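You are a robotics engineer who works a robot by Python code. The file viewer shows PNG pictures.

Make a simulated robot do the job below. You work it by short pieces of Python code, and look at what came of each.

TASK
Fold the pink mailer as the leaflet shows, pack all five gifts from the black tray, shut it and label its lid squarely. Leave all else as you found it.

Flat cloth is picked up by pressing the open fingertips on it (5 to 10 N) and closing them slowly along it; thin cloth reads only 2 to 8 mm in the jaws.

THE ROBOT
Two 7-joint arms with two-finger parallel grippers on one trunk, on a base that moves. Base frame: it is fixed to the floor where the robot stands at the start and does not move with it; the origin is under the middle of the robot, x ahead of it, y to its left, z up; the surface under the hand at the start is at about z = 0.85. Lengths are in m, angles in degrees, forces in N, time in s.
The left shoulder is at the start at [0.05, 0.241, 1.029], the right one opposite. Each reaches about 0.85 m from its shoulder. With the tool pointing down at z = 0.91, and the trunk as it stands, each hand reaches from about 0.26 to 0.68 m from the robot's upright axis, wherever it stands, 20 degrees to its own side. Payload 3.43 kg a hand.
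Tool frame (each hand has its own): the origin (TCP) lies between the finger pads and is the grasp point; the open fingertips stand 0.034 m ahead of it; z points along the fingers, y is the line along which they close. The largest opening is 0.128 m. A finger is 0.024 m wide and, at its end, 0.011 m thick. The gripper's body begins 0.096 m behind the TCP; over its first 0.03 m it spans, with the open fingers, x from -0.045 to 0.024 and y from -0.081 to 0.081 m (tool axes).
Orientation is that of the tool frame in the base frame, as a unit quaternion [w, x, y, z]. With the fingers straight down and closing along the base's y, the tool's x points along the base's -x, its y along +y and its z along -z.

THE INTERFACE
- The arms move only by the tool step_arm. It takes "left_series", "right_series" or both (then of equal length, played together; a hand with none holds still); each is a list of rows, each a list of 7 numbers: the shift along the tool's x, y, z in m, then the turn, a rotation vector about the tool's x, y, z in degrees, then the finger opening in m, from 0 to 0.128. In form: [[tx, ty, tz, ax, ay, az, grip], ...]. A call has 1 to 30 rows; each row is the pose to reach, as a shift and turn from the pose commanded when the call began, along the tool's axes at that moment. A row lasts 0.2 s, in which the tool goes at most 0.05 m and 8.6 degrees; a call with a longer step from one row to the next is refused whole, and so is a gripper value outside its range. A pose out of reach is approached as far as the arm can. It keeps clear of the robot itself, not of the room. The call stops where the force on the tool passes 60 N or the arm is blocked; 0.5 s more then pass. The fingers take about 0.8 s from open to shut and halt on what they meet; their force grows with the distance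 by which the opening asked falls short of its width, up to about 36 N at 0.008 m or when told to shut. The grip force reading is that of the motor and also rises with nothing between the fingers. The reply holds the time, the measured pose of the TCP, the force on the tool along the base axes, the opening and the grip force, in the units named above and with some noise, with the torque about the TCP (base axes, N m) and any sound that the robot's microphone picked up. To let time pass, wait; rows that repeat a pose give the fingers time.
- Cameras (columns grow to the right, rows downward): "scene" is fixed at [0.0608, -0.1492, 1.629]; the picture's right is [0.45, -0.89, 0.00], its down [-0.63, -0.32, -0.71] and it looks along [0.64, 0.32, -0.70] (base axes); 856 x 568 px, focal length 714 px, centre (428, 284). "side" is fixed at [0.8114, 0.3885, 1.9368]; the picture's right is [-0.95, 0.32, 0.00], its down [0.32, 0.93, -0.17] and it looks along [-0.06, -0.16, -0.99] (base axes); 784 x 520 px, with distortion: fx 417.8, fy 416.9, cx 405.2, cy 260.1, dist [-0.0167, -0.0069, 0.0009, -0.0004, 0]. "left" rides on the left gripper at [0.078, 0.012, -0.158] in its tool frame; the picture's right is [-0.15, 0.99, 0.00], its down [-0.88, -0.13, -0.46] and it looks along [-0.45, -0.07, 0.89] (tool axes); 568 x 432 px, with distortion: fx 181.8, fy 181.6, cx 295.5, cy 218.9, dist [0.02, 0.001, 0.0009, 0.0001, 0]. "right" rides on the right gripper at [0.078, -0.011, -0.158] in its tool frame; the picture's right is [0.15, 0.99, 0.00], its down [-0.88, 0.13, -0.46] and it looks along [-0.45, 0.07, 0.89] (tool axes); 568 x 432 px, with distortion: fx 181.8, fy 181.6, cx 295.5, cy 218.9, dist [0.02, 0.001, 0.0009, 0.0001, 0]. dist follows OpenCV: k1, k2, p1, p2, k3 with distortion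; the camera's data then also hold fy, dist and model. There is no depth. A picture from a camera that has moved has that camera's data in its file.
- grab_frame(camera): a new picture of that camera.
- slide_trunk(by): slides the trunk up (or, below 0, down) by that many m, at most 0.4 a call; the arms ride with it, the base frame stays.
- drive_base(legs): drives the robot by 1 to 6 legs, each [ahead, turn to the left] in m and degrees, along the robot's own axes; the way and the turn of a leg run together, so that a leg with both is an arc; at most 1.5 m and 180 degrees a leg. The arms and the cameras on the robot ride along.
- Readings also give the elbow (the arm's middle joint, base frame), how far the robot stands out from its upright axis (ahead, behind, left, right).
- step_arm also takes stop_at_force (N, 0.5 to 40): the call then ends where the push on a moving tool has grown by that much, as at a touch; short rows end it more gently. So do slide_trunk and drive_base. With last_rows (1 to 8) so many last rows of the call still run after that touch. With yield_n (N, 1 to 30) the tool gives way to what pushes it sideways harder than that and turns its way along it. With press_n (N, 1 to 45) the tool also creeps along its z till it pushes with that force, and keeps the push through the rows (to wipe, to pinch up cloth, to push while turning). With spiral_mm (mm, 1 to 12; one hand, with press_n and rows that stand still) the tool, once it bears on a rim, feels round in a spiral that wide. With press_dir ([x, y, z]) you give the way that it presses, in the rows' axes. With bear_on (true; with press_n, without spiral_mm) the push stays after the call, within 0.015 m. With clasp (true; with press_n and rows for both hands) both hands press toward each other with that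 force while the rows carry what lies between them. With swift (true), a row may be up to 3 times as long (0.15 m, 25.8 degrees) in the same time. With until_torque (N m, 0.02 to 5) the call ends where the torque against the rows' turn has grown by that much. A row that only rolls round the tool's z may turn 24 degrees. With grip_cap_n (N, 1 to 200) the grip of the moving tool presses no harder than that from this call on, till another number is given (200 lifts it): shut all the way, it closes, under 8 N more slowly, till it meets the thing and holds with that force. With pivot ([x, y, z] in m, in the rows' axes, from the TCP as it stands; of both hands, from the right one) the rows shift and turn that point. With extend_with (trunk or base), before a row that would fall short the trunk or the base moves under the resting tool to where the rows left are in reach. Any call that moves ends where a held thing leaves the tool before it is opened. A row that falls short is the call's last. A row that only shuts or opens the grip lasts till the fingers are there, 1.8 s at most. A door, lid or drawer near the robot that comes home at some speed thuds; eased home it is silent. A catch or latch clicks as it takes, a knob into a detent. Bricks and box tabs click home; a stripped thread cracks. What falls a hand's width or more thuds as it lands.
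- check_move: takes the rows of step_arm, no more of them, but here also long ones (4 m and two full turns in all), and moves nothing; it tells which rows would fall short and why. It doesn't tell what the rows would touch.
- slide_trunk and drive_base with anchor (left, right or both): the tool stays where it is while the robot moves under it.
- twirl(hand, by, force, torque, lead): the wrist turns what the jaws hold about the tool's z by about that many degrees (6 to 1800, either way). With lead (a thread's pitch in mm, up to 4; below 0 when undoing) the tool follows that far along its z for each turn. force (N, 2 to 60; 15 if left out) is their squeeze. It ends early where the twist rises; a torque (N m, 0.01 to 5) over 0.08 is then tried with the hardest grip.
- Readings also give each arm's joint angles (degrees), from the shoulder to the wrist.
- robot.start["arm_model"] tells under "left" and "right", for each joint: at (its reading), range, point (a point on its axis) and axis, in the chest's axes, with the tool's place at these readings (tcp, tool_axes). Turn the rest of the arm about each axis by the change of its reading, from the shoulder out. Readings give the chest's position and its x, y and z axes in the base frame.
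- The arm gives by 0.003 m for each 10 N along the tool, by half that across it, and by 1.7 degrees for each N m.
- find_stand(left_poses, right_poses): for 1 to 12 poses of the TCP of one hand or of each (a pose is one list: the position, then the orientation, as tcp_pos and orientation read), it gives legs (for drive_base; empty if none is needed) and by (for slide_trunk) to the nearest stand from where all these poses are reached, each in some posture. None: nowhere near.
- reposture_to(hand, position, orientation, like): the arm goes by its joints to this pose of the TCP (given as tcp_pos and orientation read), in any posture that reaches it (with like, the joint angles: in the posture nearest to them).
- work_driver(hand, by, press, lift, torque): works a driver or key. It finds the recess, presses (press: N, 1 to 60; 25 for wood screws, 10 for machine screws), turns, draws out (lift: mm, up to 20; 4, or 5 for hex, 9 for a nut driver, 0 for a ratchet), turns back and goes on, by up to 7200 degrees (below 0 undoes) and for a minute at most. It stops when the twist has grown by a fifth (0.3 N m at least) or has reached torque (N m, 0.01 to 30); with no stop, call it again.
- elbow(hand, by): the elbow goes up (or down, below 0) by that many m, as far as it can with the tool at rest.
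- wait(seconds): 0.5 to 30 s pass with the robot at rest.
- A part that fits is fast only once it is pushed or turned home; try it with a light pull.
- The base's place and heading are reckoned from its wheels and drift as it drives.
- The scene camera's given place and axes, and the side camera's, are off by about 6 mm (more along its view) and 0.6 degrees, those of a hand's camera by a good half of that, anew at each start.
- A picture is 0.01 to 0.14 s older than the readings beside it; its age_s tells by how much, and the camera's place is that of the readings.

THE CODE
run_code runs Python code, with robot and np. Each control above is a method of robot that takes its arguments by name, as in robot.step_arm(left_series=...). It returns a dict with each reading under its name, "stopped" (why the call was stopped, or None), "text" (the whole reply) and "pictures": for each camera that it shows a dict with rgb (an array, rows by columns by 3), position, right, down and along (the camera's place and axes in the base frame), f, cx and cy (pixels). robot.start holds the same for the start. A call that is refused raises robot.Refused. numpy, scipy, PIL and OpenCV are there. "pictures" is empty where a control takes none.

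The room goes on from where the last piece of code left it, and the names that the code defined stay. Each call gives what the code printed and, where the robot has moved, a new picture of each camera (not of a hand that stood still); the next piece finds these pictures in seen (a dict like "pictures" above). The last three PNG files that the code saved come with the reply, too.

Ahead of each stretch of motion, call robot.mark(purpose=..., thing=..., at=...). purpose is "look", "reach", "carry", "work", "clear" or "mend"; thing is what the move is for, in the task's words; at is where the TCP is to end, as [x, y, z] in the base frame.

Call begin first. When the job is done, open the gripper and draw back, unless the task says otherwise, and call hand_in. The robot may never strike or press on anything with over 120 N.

Request:
begin()

```text
The code runs in /workdir/runs/start0.
clock: 0.0
left_tcp_pos: [0.2607, 0.3559, 1.0772]
left_orientation: [0.0, -0.001, 1.0, 0.0]
left_force: [-0.3, -0.1, 0.3]
left_torque: [0.0, -0.02, -0.03]
left_width: 0.1281
left_finger_force: 0.1
left_joint angles: [13.1, 119.2, 28.2, 112.9, -43.8, 111.7, -143.5]
left_elbow: [0.03, 0.5054, 1.1888]
right_tcp_pos: [0.439, 0.0386, 0.9835]
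right_orientation: [0.0, -0.001, 1.0, 0.0]
right_force: [-0.8, -0.2, 0.3]
right_torque: [0.03, 0.01, -0.01]
right_width: 0.1281
right_finger_force: 0.1
right_joint angles: [107.1, 1.8, -77.0, 72.6, -77.0, 107.6, -105.2]
right_elbow: [0.3459, -0.2318, 1.1249]
trunk travel left (down, up): [-0.2, 0.201]
robot x, y, heading: [-0.0007, 0.0039, -0.1]
stands out: [0.484, 0.28, 0.581, 0.296]
chest position: [0.0002, -0.0002, 1.0291]
chest axes: [[1.0, 0.0, 0.0], [0.0, 1.0, 0.0], [0.0, 0.0, 1.0]]
at 0 s; pictures: scene, right, left, side
```

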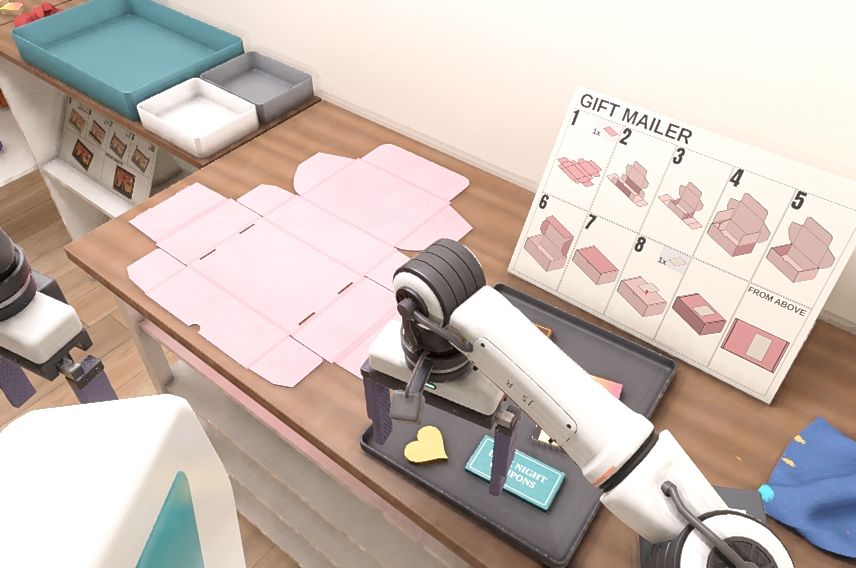

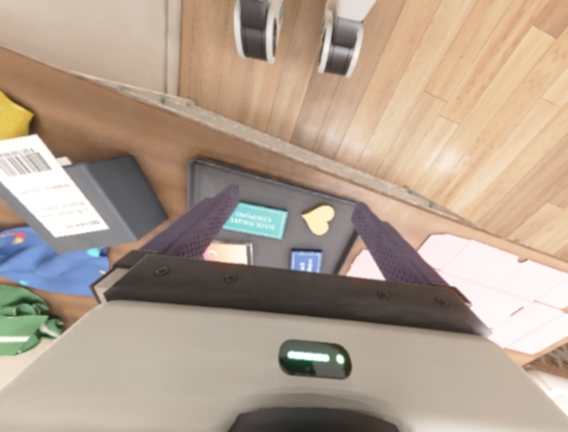

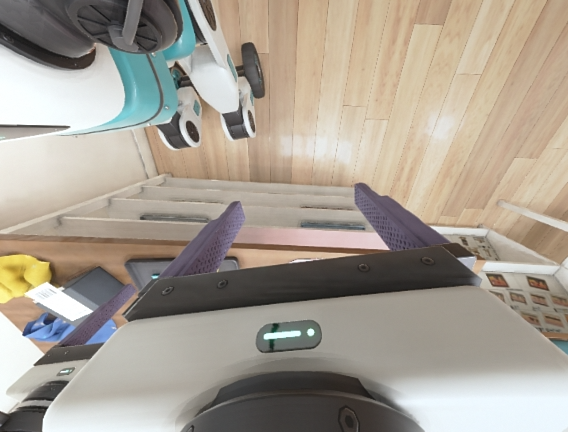

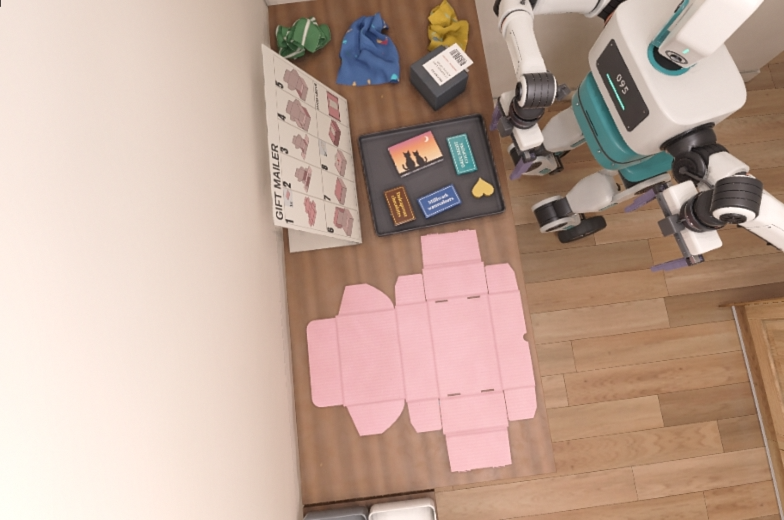

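```python
from PIL import Image
import cv2, json
S=robot.start
print(S.keys())
for k,v in S['pictures'].items():
    print(k,{a:(b if a!='rgb' else b.shape) for a,b in v.items()})
print(S['arm_model'])
def crop(img,box,s,name):
    im=Image.fromarray(np.asarray(img)).crop(box)
    im=im.resize((int(im.width*s),int(im.height*s)),Image.LANCZOS); im.save(name)
P0=S['pictures']
crop(P0['scene']['rgb'],(500,80,856,410),4,'a.png')
crop(P0['side']['rgb'],(280,210,560,490),4.5,'b.png')
crop(P0['side']['rgb'],(250,0,540,260),5,'c.png')
```

```text
dict_keys(['stopped', 'text', 'clock', 'left_tcp_pos', 'left_orientation', 'left_force', 'left_torque', 'left_width', 'left_finger_force', 'left_joint angles', 'left_elbow', 'right_tcp_pos', 'right_orientation', 'right_force', 'right_torque', 'right_width', 'right_finger_force', 'right_joint angles', 'right_elbow', 'trunk travel left (down, up)', 'robot x, y, heading', 'stands out', 'chest position', 'chest axes', 'pictures', 'arm_model'])
scene {'position': array([ 0.0608, -0.1492,  1.629 ]), 'right': array([ 0.4513, -0.8924,  0.    ]), 'down': array([-0.6258, -0.3164, -0.7129]), 'along': array([ 0.6362,  0.3217, -0.7012]), 'f': 714.0, 'cx': 428.0, 'cy': 284.0, 'age_s': 0.075, 'rgb': (568, 856, 3)}
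right {'position': array([0.3614, 0.0269, 1.1419]), 'right': array([-0.1462,  0.9892, -0.0015]), 'down': array([0.8796, 0.1306, 0.4572]), 'along': array([ 0.4525,  0.0655, -0.8893]), 'f': 181.8, 'cx': 295.5, 'cy': 218.9, 'fy': 181.6, 'dist': array([0.02  , 0.001 , 0.0009, 0.0001, 0.    ]), 'model': 'radial', 'age_s': 0.03, 'rgb': (432, 568, 3)}
left {'position': array([0.1824, 0.3674, 1.2338]), 'right': array([0.1449, 0.9894, 0.0016]), 'down': array([ 0.8805, -0.1297,  0.4558]), 'along': array([ 0.4512, -0.0646, -0.8901]), 'f': 181.8, 'cx': 295.5, 'cy': 218.9, 'fy': 181.6, 'dist': array([0.02  , 0.001 , 0.0009, 0.0001, 0.    ]), 'model': 'radial', 'age_s': 0.024, 'rgb': (432, 568, 3)}
side {'position': array([0.8114, 0.3885, 1.9368]), 'right': array([-0.946 ,  0.3241,  0.    ]), 'down': array([ 0.3193,  0.9322, -0.1705]), 'along': array([-0.0552, -0.1613, -0.9854]), 'f': 417.8, 'cx': 405.2, 'cy': 260.1, 'fy': 416.9, 'dist': array([-0.0167, -0.0069,  0.0009, -0.0004,  0.    ]), 'model': 'radial', 'age_s': 0.083, 'rgb': (520, 784, 3)}
{'left': {'at': [13.12, 119.16, 28.16, 112.86, -43.78, 111.66, -143.53], 'range': [[-66.0, 170.0], [-23.0, 147.0], [-147.0, 147.0], [2.0, 144.0], [-164.0, 164.0], [-115.0, 115.0], [-172.0, 172.0]], 'point': [[0.05, 0.1767, 0.0], [0.05, 0.2411, 0.0], [0.0397, 0.3224, 0.0441], [0.031, 0.5073, 0.1591], [0.1067, 0.4687, 0.2081], [0.2593, 0.3562, 0.2835], [0.2593, 0.3562, 0.2285]], 'axis': [[0.0, -1.0, 0.0], [0.9739, 0.0, 0.227], [0.1106, -0.8733, -0.4745], [0.6344, 0.4296, -0.6427], [-0.7479, 0.5512, -0.3699], [0.5932, 0.805, 0.0002], [-0.0008, 0.0004, 1.0]], 'slides': [False, False, False, False, False, False, False], 'tcp': [0.2595, 0.3561, 0.0475], 'tool_axes': [[-1.0, -0.0015, -0.0008], [-0.0015, 1.0, -0.0004], [0.0008, -0.0004, -1.0]]}, 'right':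 {'at': [107.13, 1.82, -76.96, 72.63, -77.03, 107.59, -105.2], 'range': [[-66.0, 170.0], [-23.0, 147.0], [-147.0, 147.0], [2.0, 144.0], [-164.0, 164.0], [-115.0, 115.0], [-172.0, 172.0]], 'point': [[0.05, -0.1768, 0.0], [0.05, -0.2412, 0.0], [0.1388, -0.2441, 0.0274], [0.3454, -0.2315, 0.0958], [0.3878, -0.1496, 0.129], [0.4388, 0.038, 0.1907], [0.4388, 0.038, 0.1357]], 'axis': [[0.0, -1.0, 0.0], [0.2945, 0.0, -0.9556], [0.9552, -0.0317, 0.2944], [-0.2938, -0.2254, 0.9289], [0.25, 0.9199, 0.3023], [-0.965, 0.2622, 0.0], [0.0, 0.0, -1.0]], 'slides': [False, False, False, False, False, False, False], 'tcp': [0.4388, 0.038, -0.0453], 'tool_axes': [[-1.0, 0.0001, 0.0], [0.0001, 1.0, 0.0], [0.0, 0.0, -1.0]]}}
at 0 s; pictures: a.png, b.png, c.png
```

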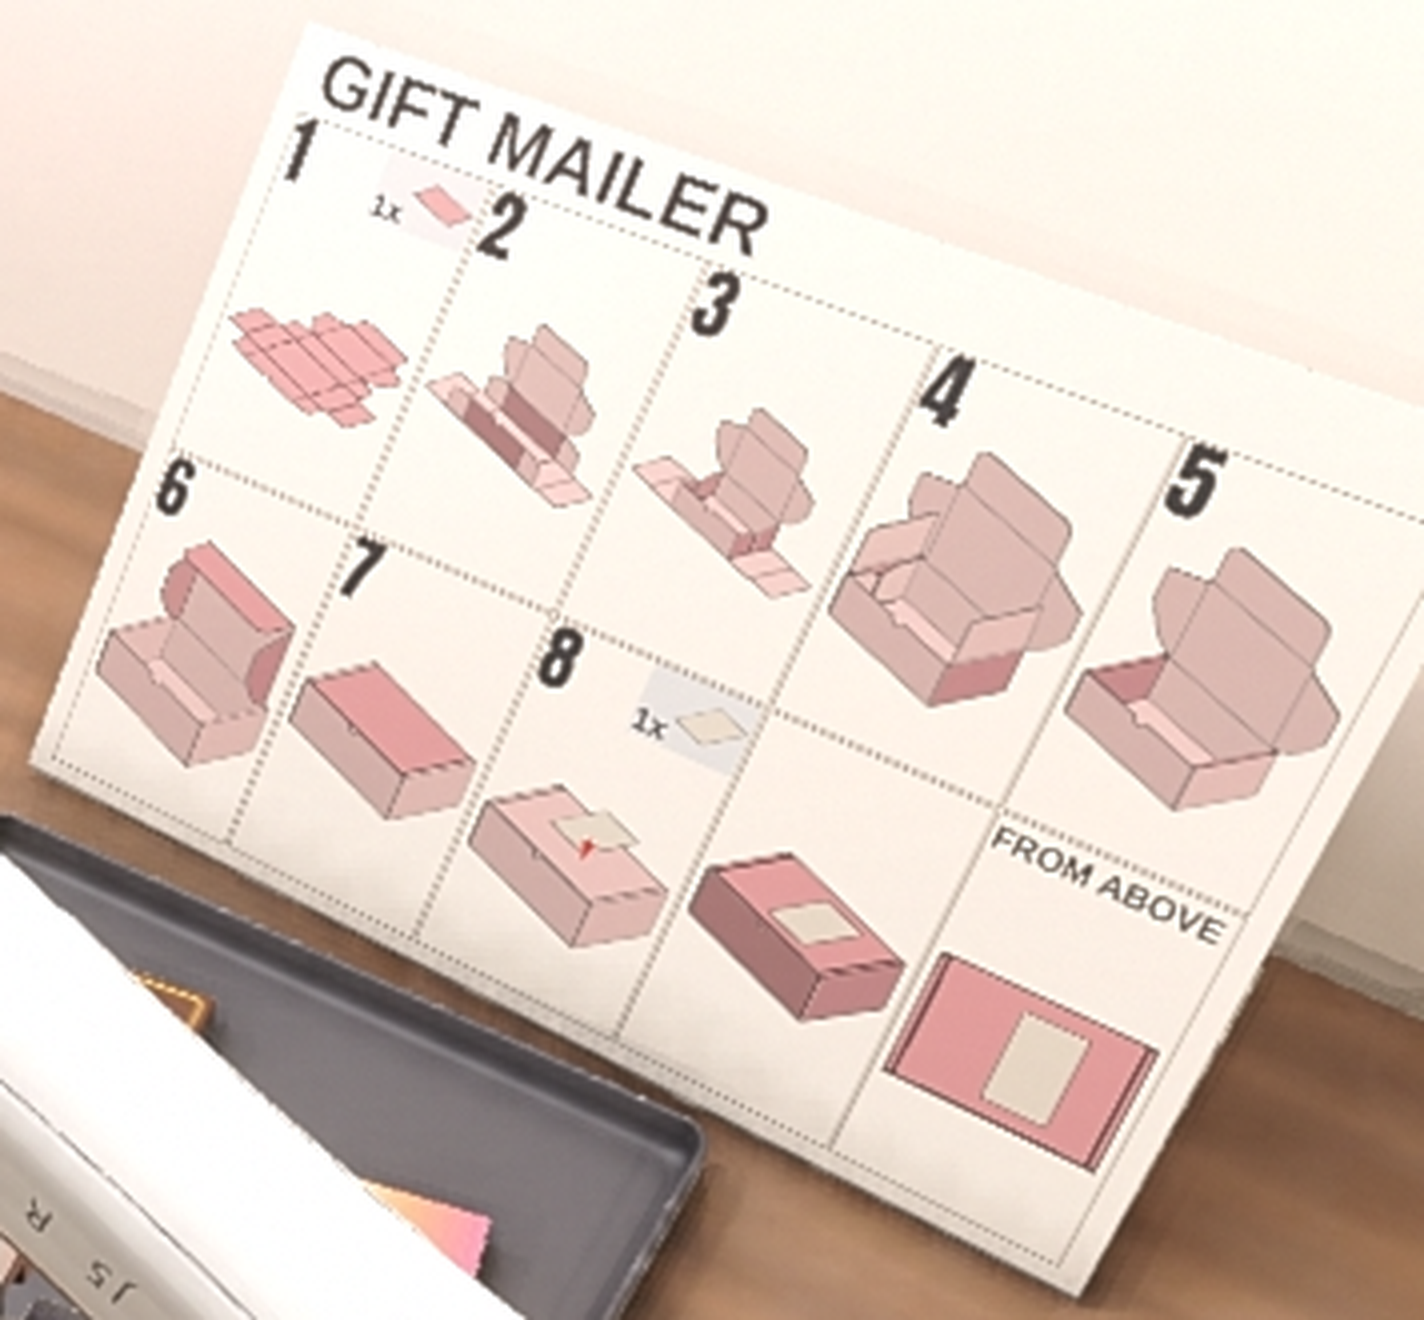

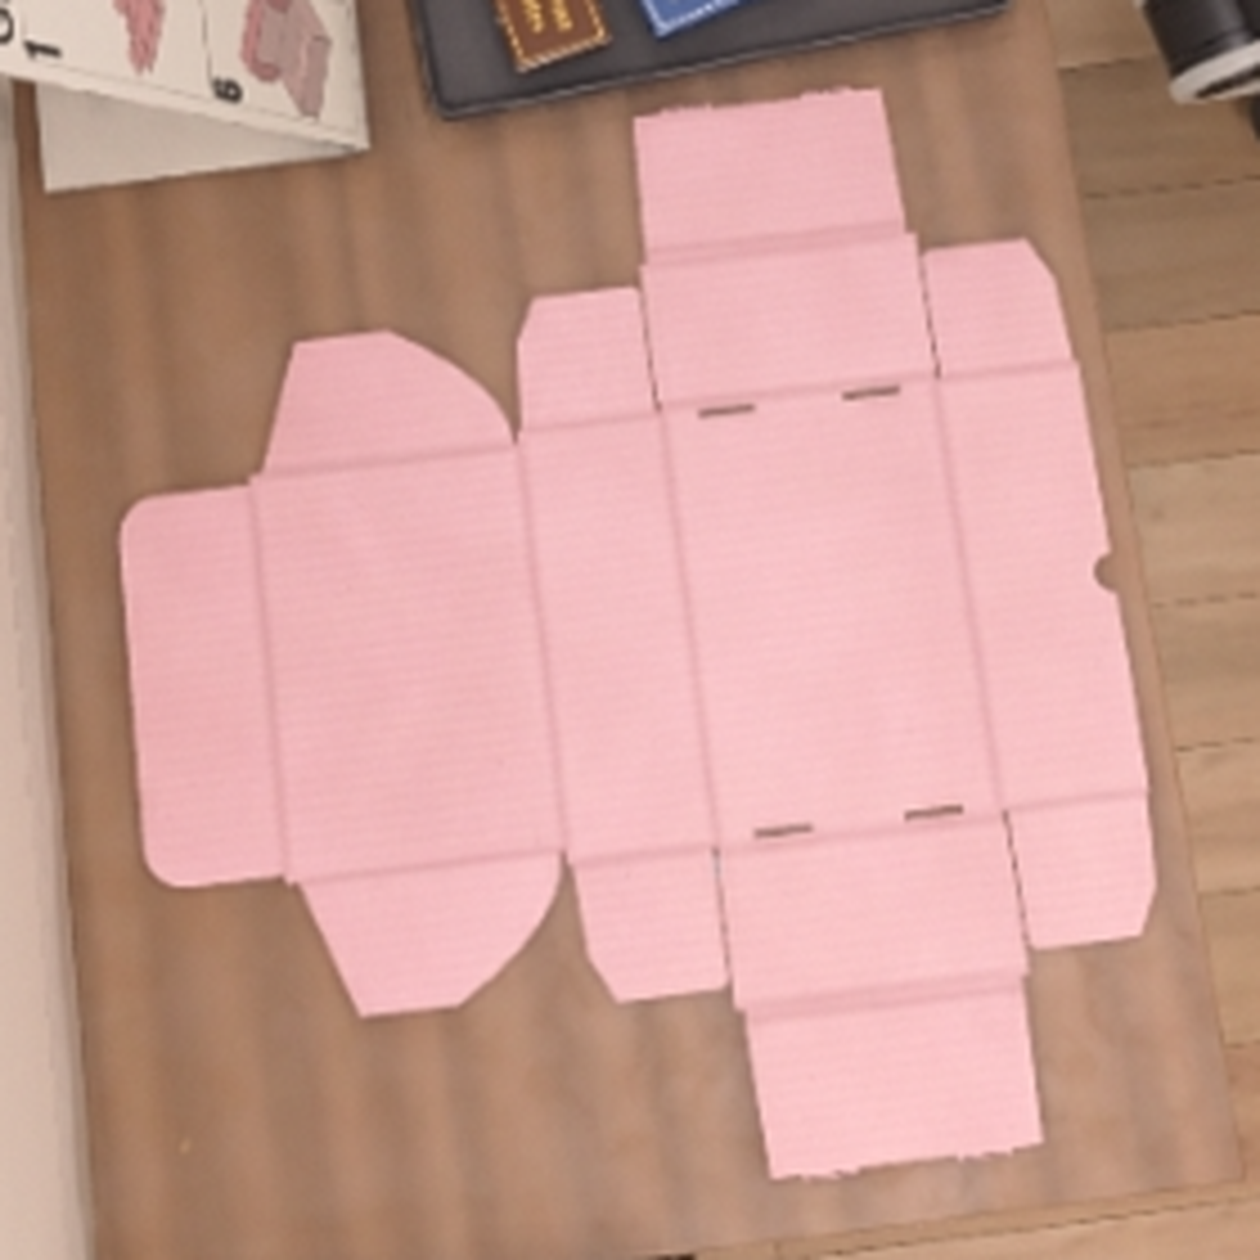

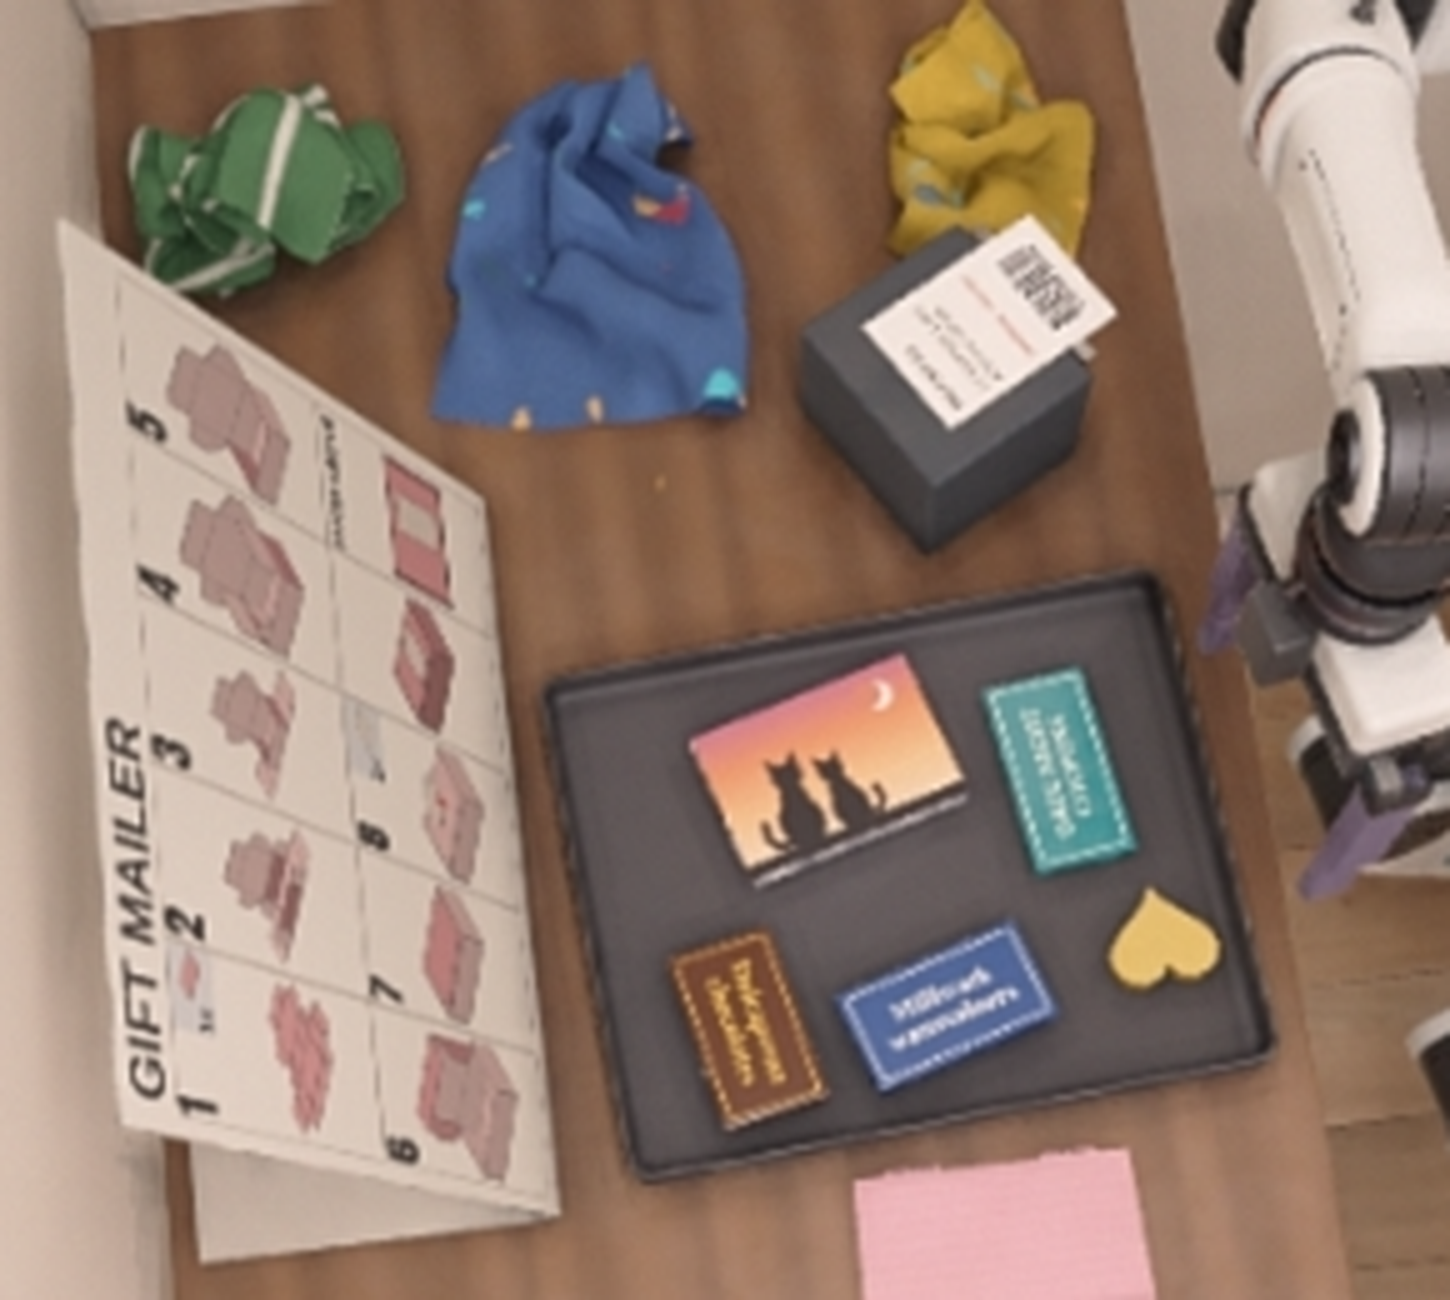

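```python
from scipy.spatial.transform import Rotation as Rot
from scipy.optimize import least_squares
def camR(c): return np.array([c['right'],c['down'],c['along']],float)
def camK(c): return np.array([[c['f'],0,c['cx']],[0,c.get('fy',c['f']),c['cy']],[0,0,1.]])
def camD(c): return np.array(c.get('dist',np.zeros(5)),float)
def proj(c,P):
    P=np.asarray(P,float).reshape(-1,3)
    Q=(P-c['position'])@camR(c).T
    x=Q[:,0]/Q[:,2]; y=Q[:,1]/Q[:,2]; k1,k2,p1,p2,k3=camD(c); r2=x*x+y*y
    f=1+k1*r2+k2*r2**2+k3*r2**3
    xd=x*f+2*p1*x*y+p2*(r2+2*x*x); yd=y*f+p1*(r2+2*y*y)+2*p2*x*y
    K=camK(c)
    return np.c_[K[0,0]*xd+K[0,2],K[1,1]*yd+K[1,2]]
def ray(c,uv):
    uv=np.asarray(uv,float).reshape(-1,1,2)
    n=cv2.undistortPoints(uv,camK(c),camD(c)).reshape(-1,2)
    d=np.c_[n,np.ones(len(n))]@camR(c)
    return d/np.linalg.norm(d,axis=1)[:,None]
def onz(c,uv,z):
    d=ray(c,uv); t=(z-c['position'][2])/d[:,2]
    return c['position']+d*t[:,None]
def tri(obs):
    A=np.zeros((3,3));b=np.zeros(3)
    for c,uv in obs:
        d=ray(c,uv)[0]; M=np.eye(3)-np.outer(d,d); A+=M; b+=M@c['position']
    p=np.linalg.solve(A,b)
    return p,[np.linalg.norm(np.cross(p-c['position'],ray(c,uv)[0])) for c,uv in obs]
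def avg(cam,n=6):
    fr=[robot.grab_frame(camera=cam)['pictures'][cam] for i in range(n)]
    c=dict(fr[-1]); c['rgb']=np.mean([f['rgb'].astype(float) for f in fr],0).round().astype(np.uint8); return c
A_side=avg('side',8); A_scene=avg('scene',8)
def view(c,box,s,name,grid=10,pts=None,enh=False):
    x0,y0,x1,y1=box
    img=c['rgb'] if isinstance(c,dict) else c
    M=np.array([[s,0,-x0*s],[0,s,-y0*s]],float)
    im=cv2.warpAffine(np.ascontiguousarray(img),M,(int((x1-x0)*s),int((y1-y0)*s)),flags=cv2.INTER_CUBIC)
    if enh:
        lab=cv2.cvtColor(im,cv2.COLOR_RGB2LAB); L=lab[...,0].astype(float); B=cv2.GaussianBlur(L,(0,0),4*s)
        lab[...,0]=np.clip((L-B)*enh+0.6*B+40,0,255).astype(np.uint8); im=cv2.cvtColor(lab,cv2.COLOR_LAB2RGB)
    if grid:
        for x in range(int(np.ceil(x0/grid))*grid,x1,grid):
            X=int((x-x0)*s); cv2.line(im,(X,0),(X,8),(0,0,0),1)
            if x%(2*grid)==0: cv2.putText(im,str(x),(X-12,20),0,0.4,(0,0,255),1)
        for y in range(int(np.ceil(y0/grid))*grid,y1,grid):
            Y=int((y-y0)*s); cv2.line(im,(0,Y),(8,Y),(0,0,0),1)
            if y%(2*grid)==0: cv2.putText(im,str(y),(10,Y+4),0,0.4,(0,0,255),1)
    if pts is not None:
        for pl in pts:
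            pl=np.asarray(pl).reshape(-1,2); q=((pl-[x0,y0])*s*16).astype(np.int32)
            if len(q)==1: cv2.circle(im,tuple(int(v) for v in q[0]),3*16,(0,200,0),1,cv2.LINE_AA,4)
            else: cv2.polylines(im,[q],False,(0,160,0),1,cv2.LINE_AA,4)
    Image.fromarray(im).save(name)
view(A_side,(290,215,550,485),5,'a.png')
view(A_scene,(110,130,490,400),4,'b.png')
view(A_scene,(500,80,856,410),4,'c.png',grid=0,enh=1.5)
```

```text
at 0 s; pictures: a.png, b.png, c.png
```

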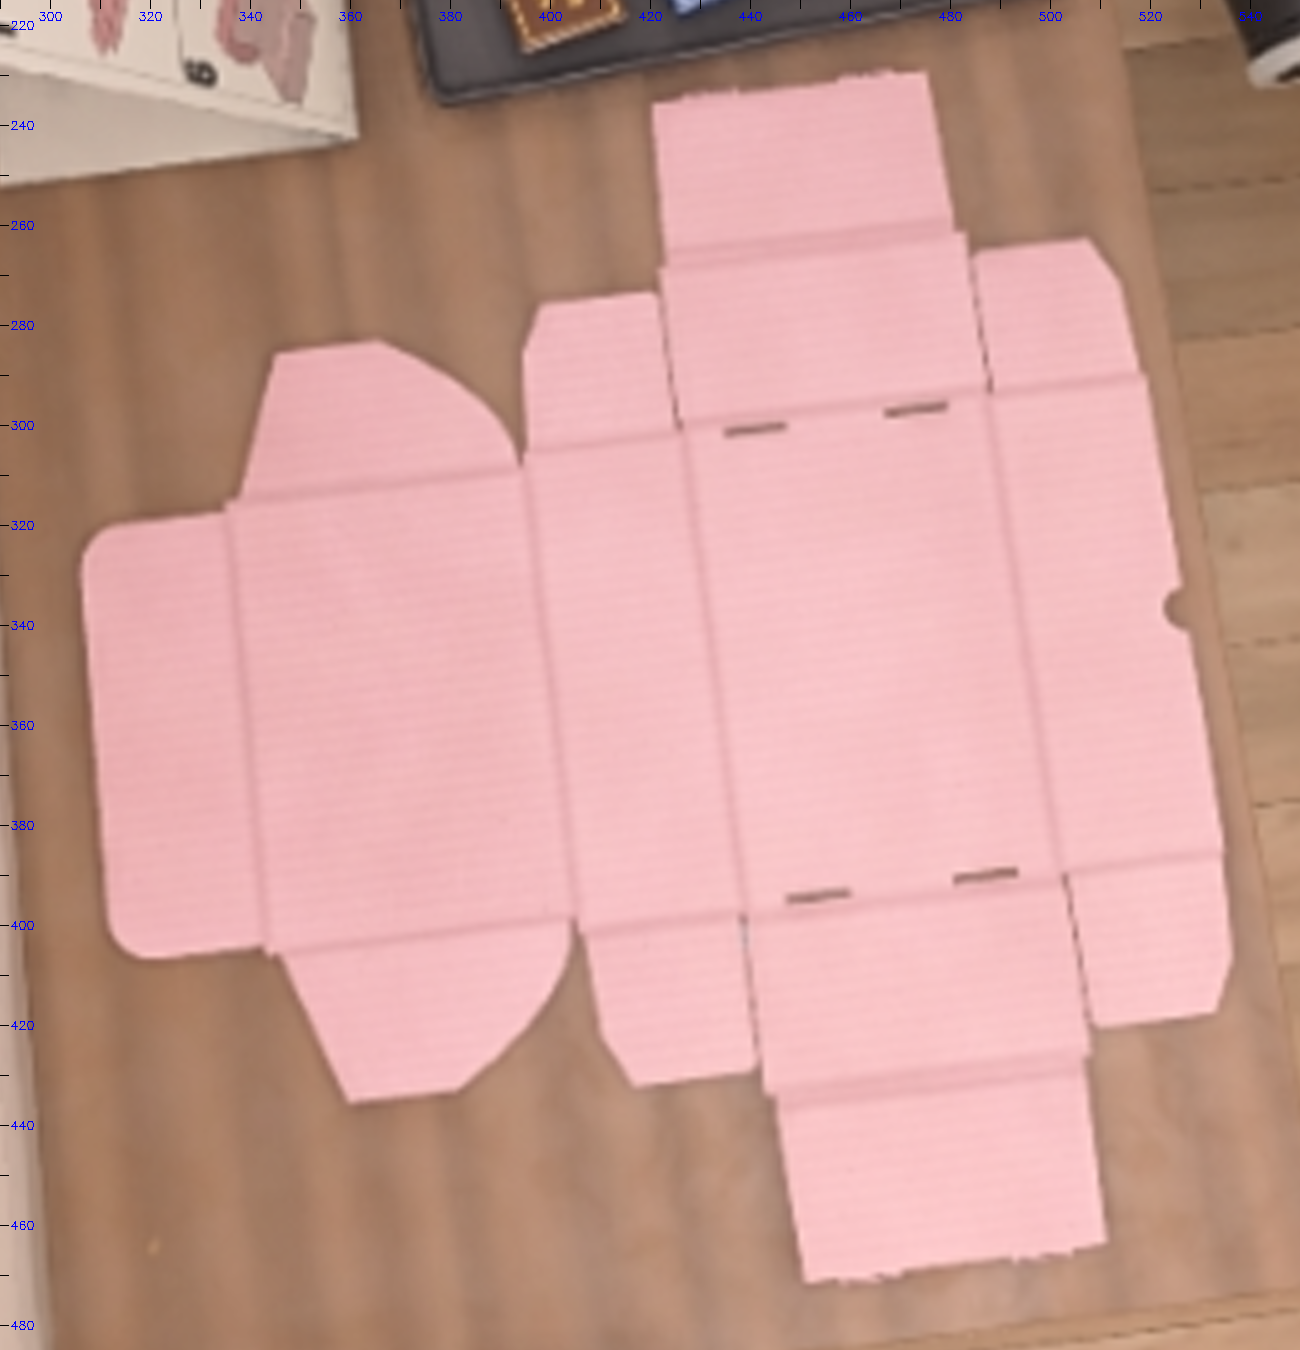

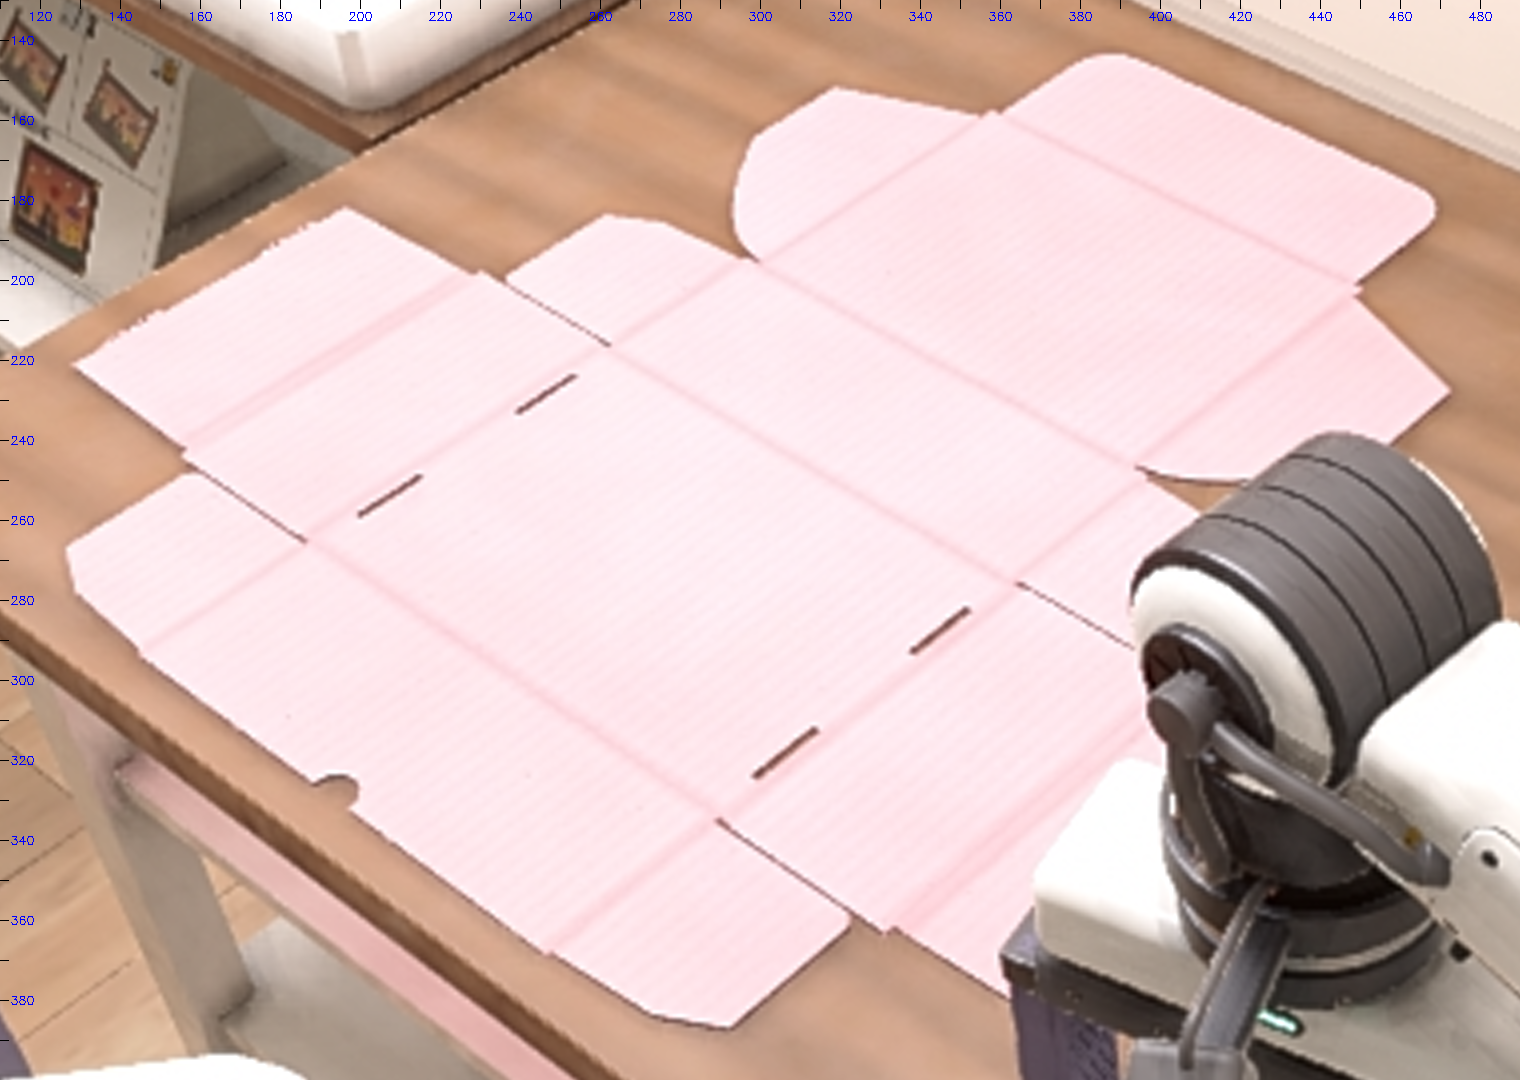

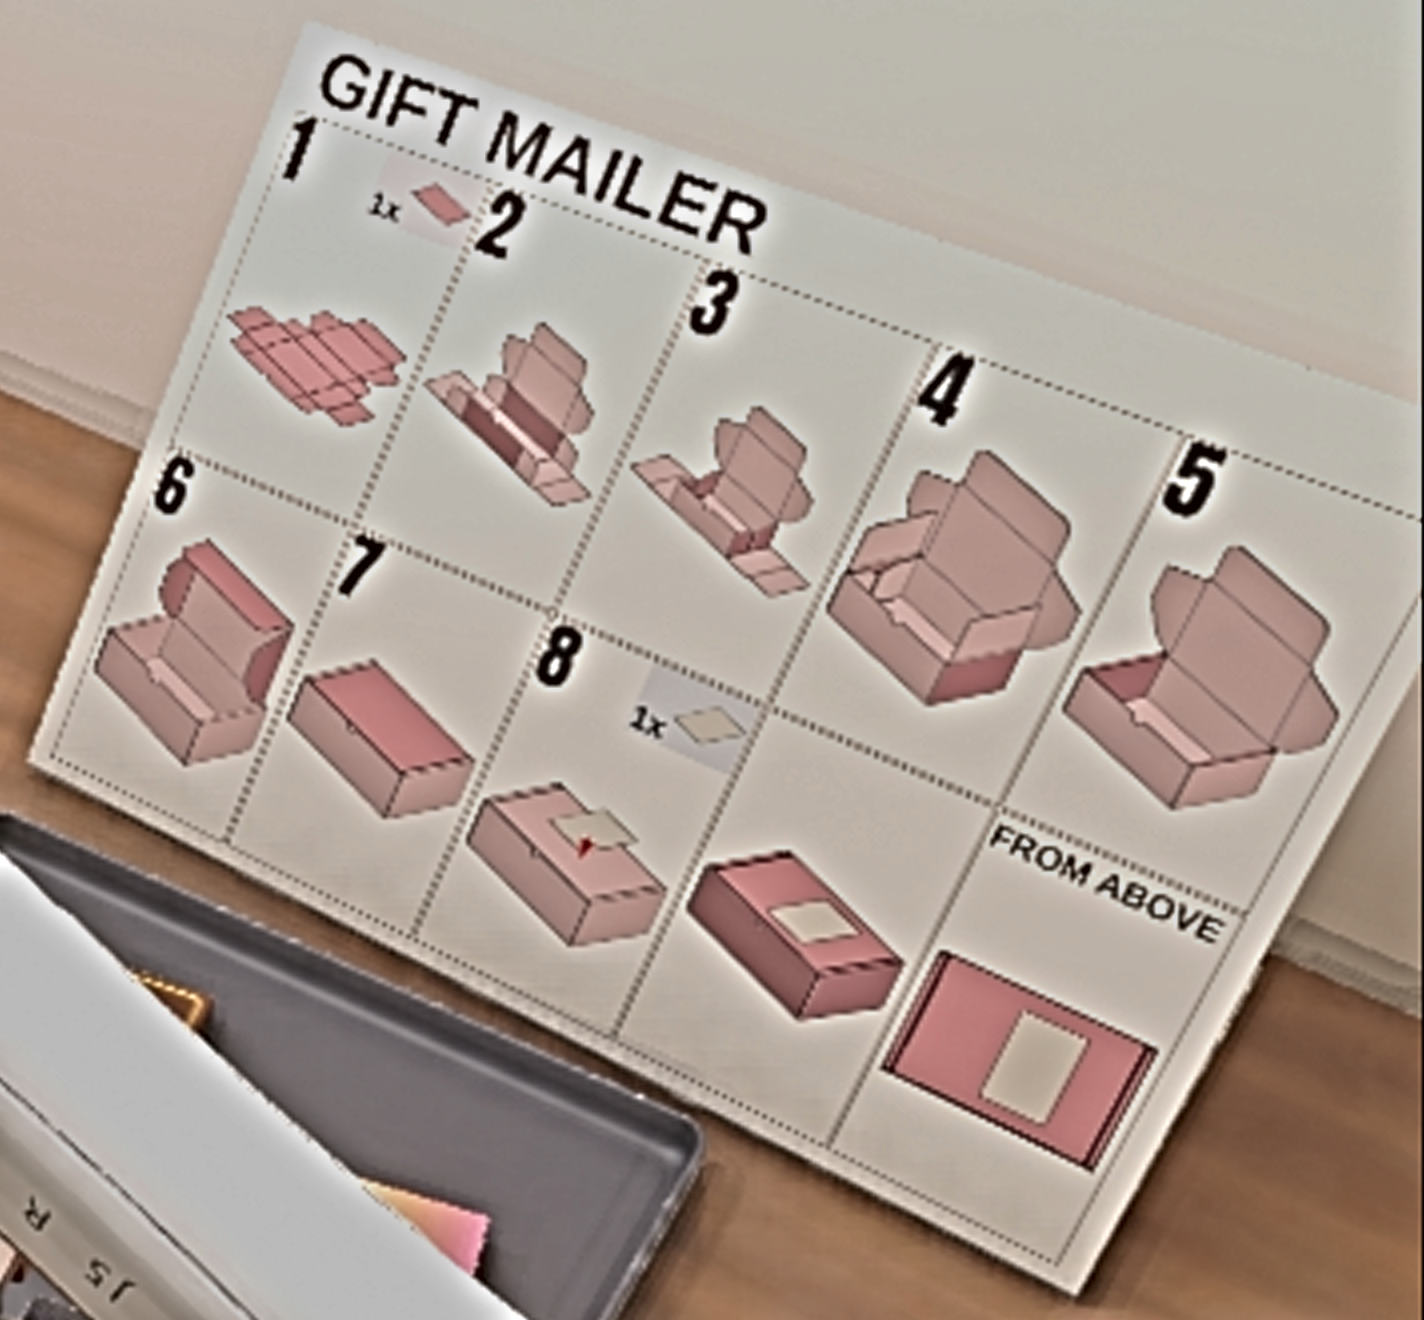

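```python
def sd(x,y): return (290+x/5,215+y/5)
def sc(x,y): return (110+x/4,130+y/4)
C={
'baseFL':(sd(1064,873),sc(306,541)),
'baseBL':(sd(743,913),sc(611,346)),
'baseFR':(sd(991,393),sc(717,820)),
'baseBR':(sd(680,430),sc(1017,583)),
'slotLF':(sd(986,876),sc(390,496)),
'slotLB':(sd(818,896),sc(546,394)),
'slotRF':(sd(916,409),sc(786,753)),
'slotRB':(sd(755,430),sc(940,631)),
'innerLF':(sd(1108,1243),sc(73,365)),
'innerLB':(sd(805,1282),sc(346,207)),
'outerLF':(sd(1091,1055),sc(181,456)),
'outerLB':(sd(764,1094),sc(481,270)),
'outerRF':(sd(966,232),sc(886,935)),
'frontTL':(sd(1224,851),sc(139,654)),
'frontTR':(sd(1146,375),sc(546,954)),
'earFRa':(sd(1089,237),sc(731,1027)),
'earFLa':(sd(1217,1012),sc(65,548)),
'earBLa':(sd(634,1086),sc(606,214)),
'wingLtip':(sd(349,1103),sc(835,87)),
'wingRtip':(sd(275,353),sc(1451,391)),
'lidL':(sd(267,957),sc(992,110)),
'lidR':(sd(224,502),sc(1362,290)),
'lidhR':(sd(522,466),sc(1137,467)),
}
for k,(a,b) in C.items():
    p,e=tri([(A_side,a),(A_scene,b)])
    print(k,p.round(4),np.round(e,4),onz(A_side,a,0.852)[0,:2].round(4),onz(A_scene,b,0.852)[0,:2].round(4))
```

```text
baseFL [0.6328 0.5939 0.8405] [0.0133 0.0133] [0.6261 0.6024] [0.63   0.5702]
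baseBL [0.7923 0.5596 0.8379] [0.0132 0.0132] [0.7848 0.5681] [0.7852 0.5351]
baseFR [0.5807 0.3548 0.8436] [0.0121 0.0121] [0.5751 0.3647] [0.5813 0.3389]
baseBR [0.7401 0.3205 0.8413] [0.0112 0.0112] [0.7346 0.3304] [0.7371 0.305 ]
slotLF [0.6705 0.5824 0.8392] [0.0136 0.0136] [0.6636 0.5909] [0.6663 0.5576]
slotLB [0.7534 0.5647 0.838 ] [0.0127 0.0127] [0.7466 0.5726] [0.7468 0.5404]
slotRF [0.6203 0.3503 0.8434] [0.0115 0.0115] [0.615  0.3598] [0.6201 0.3351]
slotRB [0.703  0.3334 0.8416] [0.0111 0.0111] [0.6978 0.343 ] [0.7006 0.3179]
innerLF [0.6768 0.7648 0.8382] [0.0156 0.0156] [0.6684 0.7729] [0.6713 0.732 ]
innerLB [0.8231 0.7347 0.8355] [0.0142 0.0142] [0.8144 0.7413] [0.8124 0.702 ]
outerLF [0.6521 0.6801 0.8377] [0.0146 0.0146] [0.6447 0.6881] [0.647  0.6502]
outerLB [0.8116 0.6456 0.8369] [0.013 0.013] [0.8039 0.6526] [0.8027 0.6181]
outerRF [0.5624 0.2702 0.8438] [0.0121 0.0121] [0.5573 0.2808] [0.5636 0.2558]
frontTL [0.5529 0.61   0.8406] [0.014 0.014] [0.5461 0.6187] [0.5515 0.585 ]
frontTR [0.5012 0.3723 0.8447] [0.0126 0.0126] [0.4952 0.3822] [0.5033 0.3563]
earFRa [0.5027 0.2944 0.8469] [0.012 0.012] [0.4968 0.3044] [0.5061 0.2812]
earFLa [0.5857 0.6809 0.8403] [0.0149 0.0149] [0.5781 0.6897] [0.5836 0.653 ]
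earBLa [0.8717 0.6208 0.8363] [0.0132 0.0132] [0.8633 0.6282] [0.8613 0.5935]
wingLtip [1.0087 0.5835 0.8339] [0.0123 0.0123] [0.9986 0.5903] [0.9933 0.5564]
wingRtip [0.9273 0.2138 0.8398] [0.0096 0.0096] [0.921 0.224] [0.9206 0.201 ]
lidL [1.0259 0.5036 0.8341] [0.0117 0.0117] [1.016  0.5113] [1.0107 0.4796]
lidR [0.9766 0.2795 0.8369] [0.0097 0.0097] [0.9692 0.2892] [0.9657 0.2641]
lidhR [0.824  0.3116 0.8398] [0.0108 0.0108] [0.818  0.3214] [0.8185 0.2959]
at 0 s; pictures: none, as the robot has not moved
```

```python
A_left=avg('left',6); A_right=avg('right',6)
view(A_side,(480,0,784,330),4,'a.png')
view(A_left,(0,0,568,330),2.6,'b.png',grid=20)
view(A_right,(0,0,568,380),2.6,'c.png',grid=20)
print('table edge',onz(A_side,[(514,225),(553,470),(478,15)],0.85).round(3))
print('wall',onz(A_side,[(300,485),(285,260),(268,10)],0.85).round(3))
print('cab',onz(A_side,[(733,305),(762,420)],0).round(3))
print('leg',onz(A_left,[(500,205)],0).round(3))
print('wheel',onz(A_side,[(534,210),(560,240),(600,225)],0.1).round(3))
print('front',onz(A_left,[(165,175),(340,186),(480,225)],0).round(3))
```

```text
table edge [[ 0.443  0.215  0.85 ]
 [ 0.578  0.821  0.85 ]
 [ 0.306 -0.42   0.85 ]]
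wall [[ 1.172  0.653  0.85 ]
 [ 1.051  0.107  0.85 ]
 [ 0.891 -0.64   0.85 ]]
cab [[-0.681  0.77   0.   ]
 [-0.58   1.283 -0.   ]]
leg [[0.909 1.745 0.   ]]
wheel [[ 0.076  0.058  0.1  ]
 [ 0.018  0.227  0.1  ]
 [-0.183  0.221  0.1  ]]
front [[ 0.352 -0.54   0.   ]
 [ 0.598  0.622  0.   ]
 [ 1.063  1.659  0.   ]]
at 0 s; pictures: a.png, b.png, c.png
```

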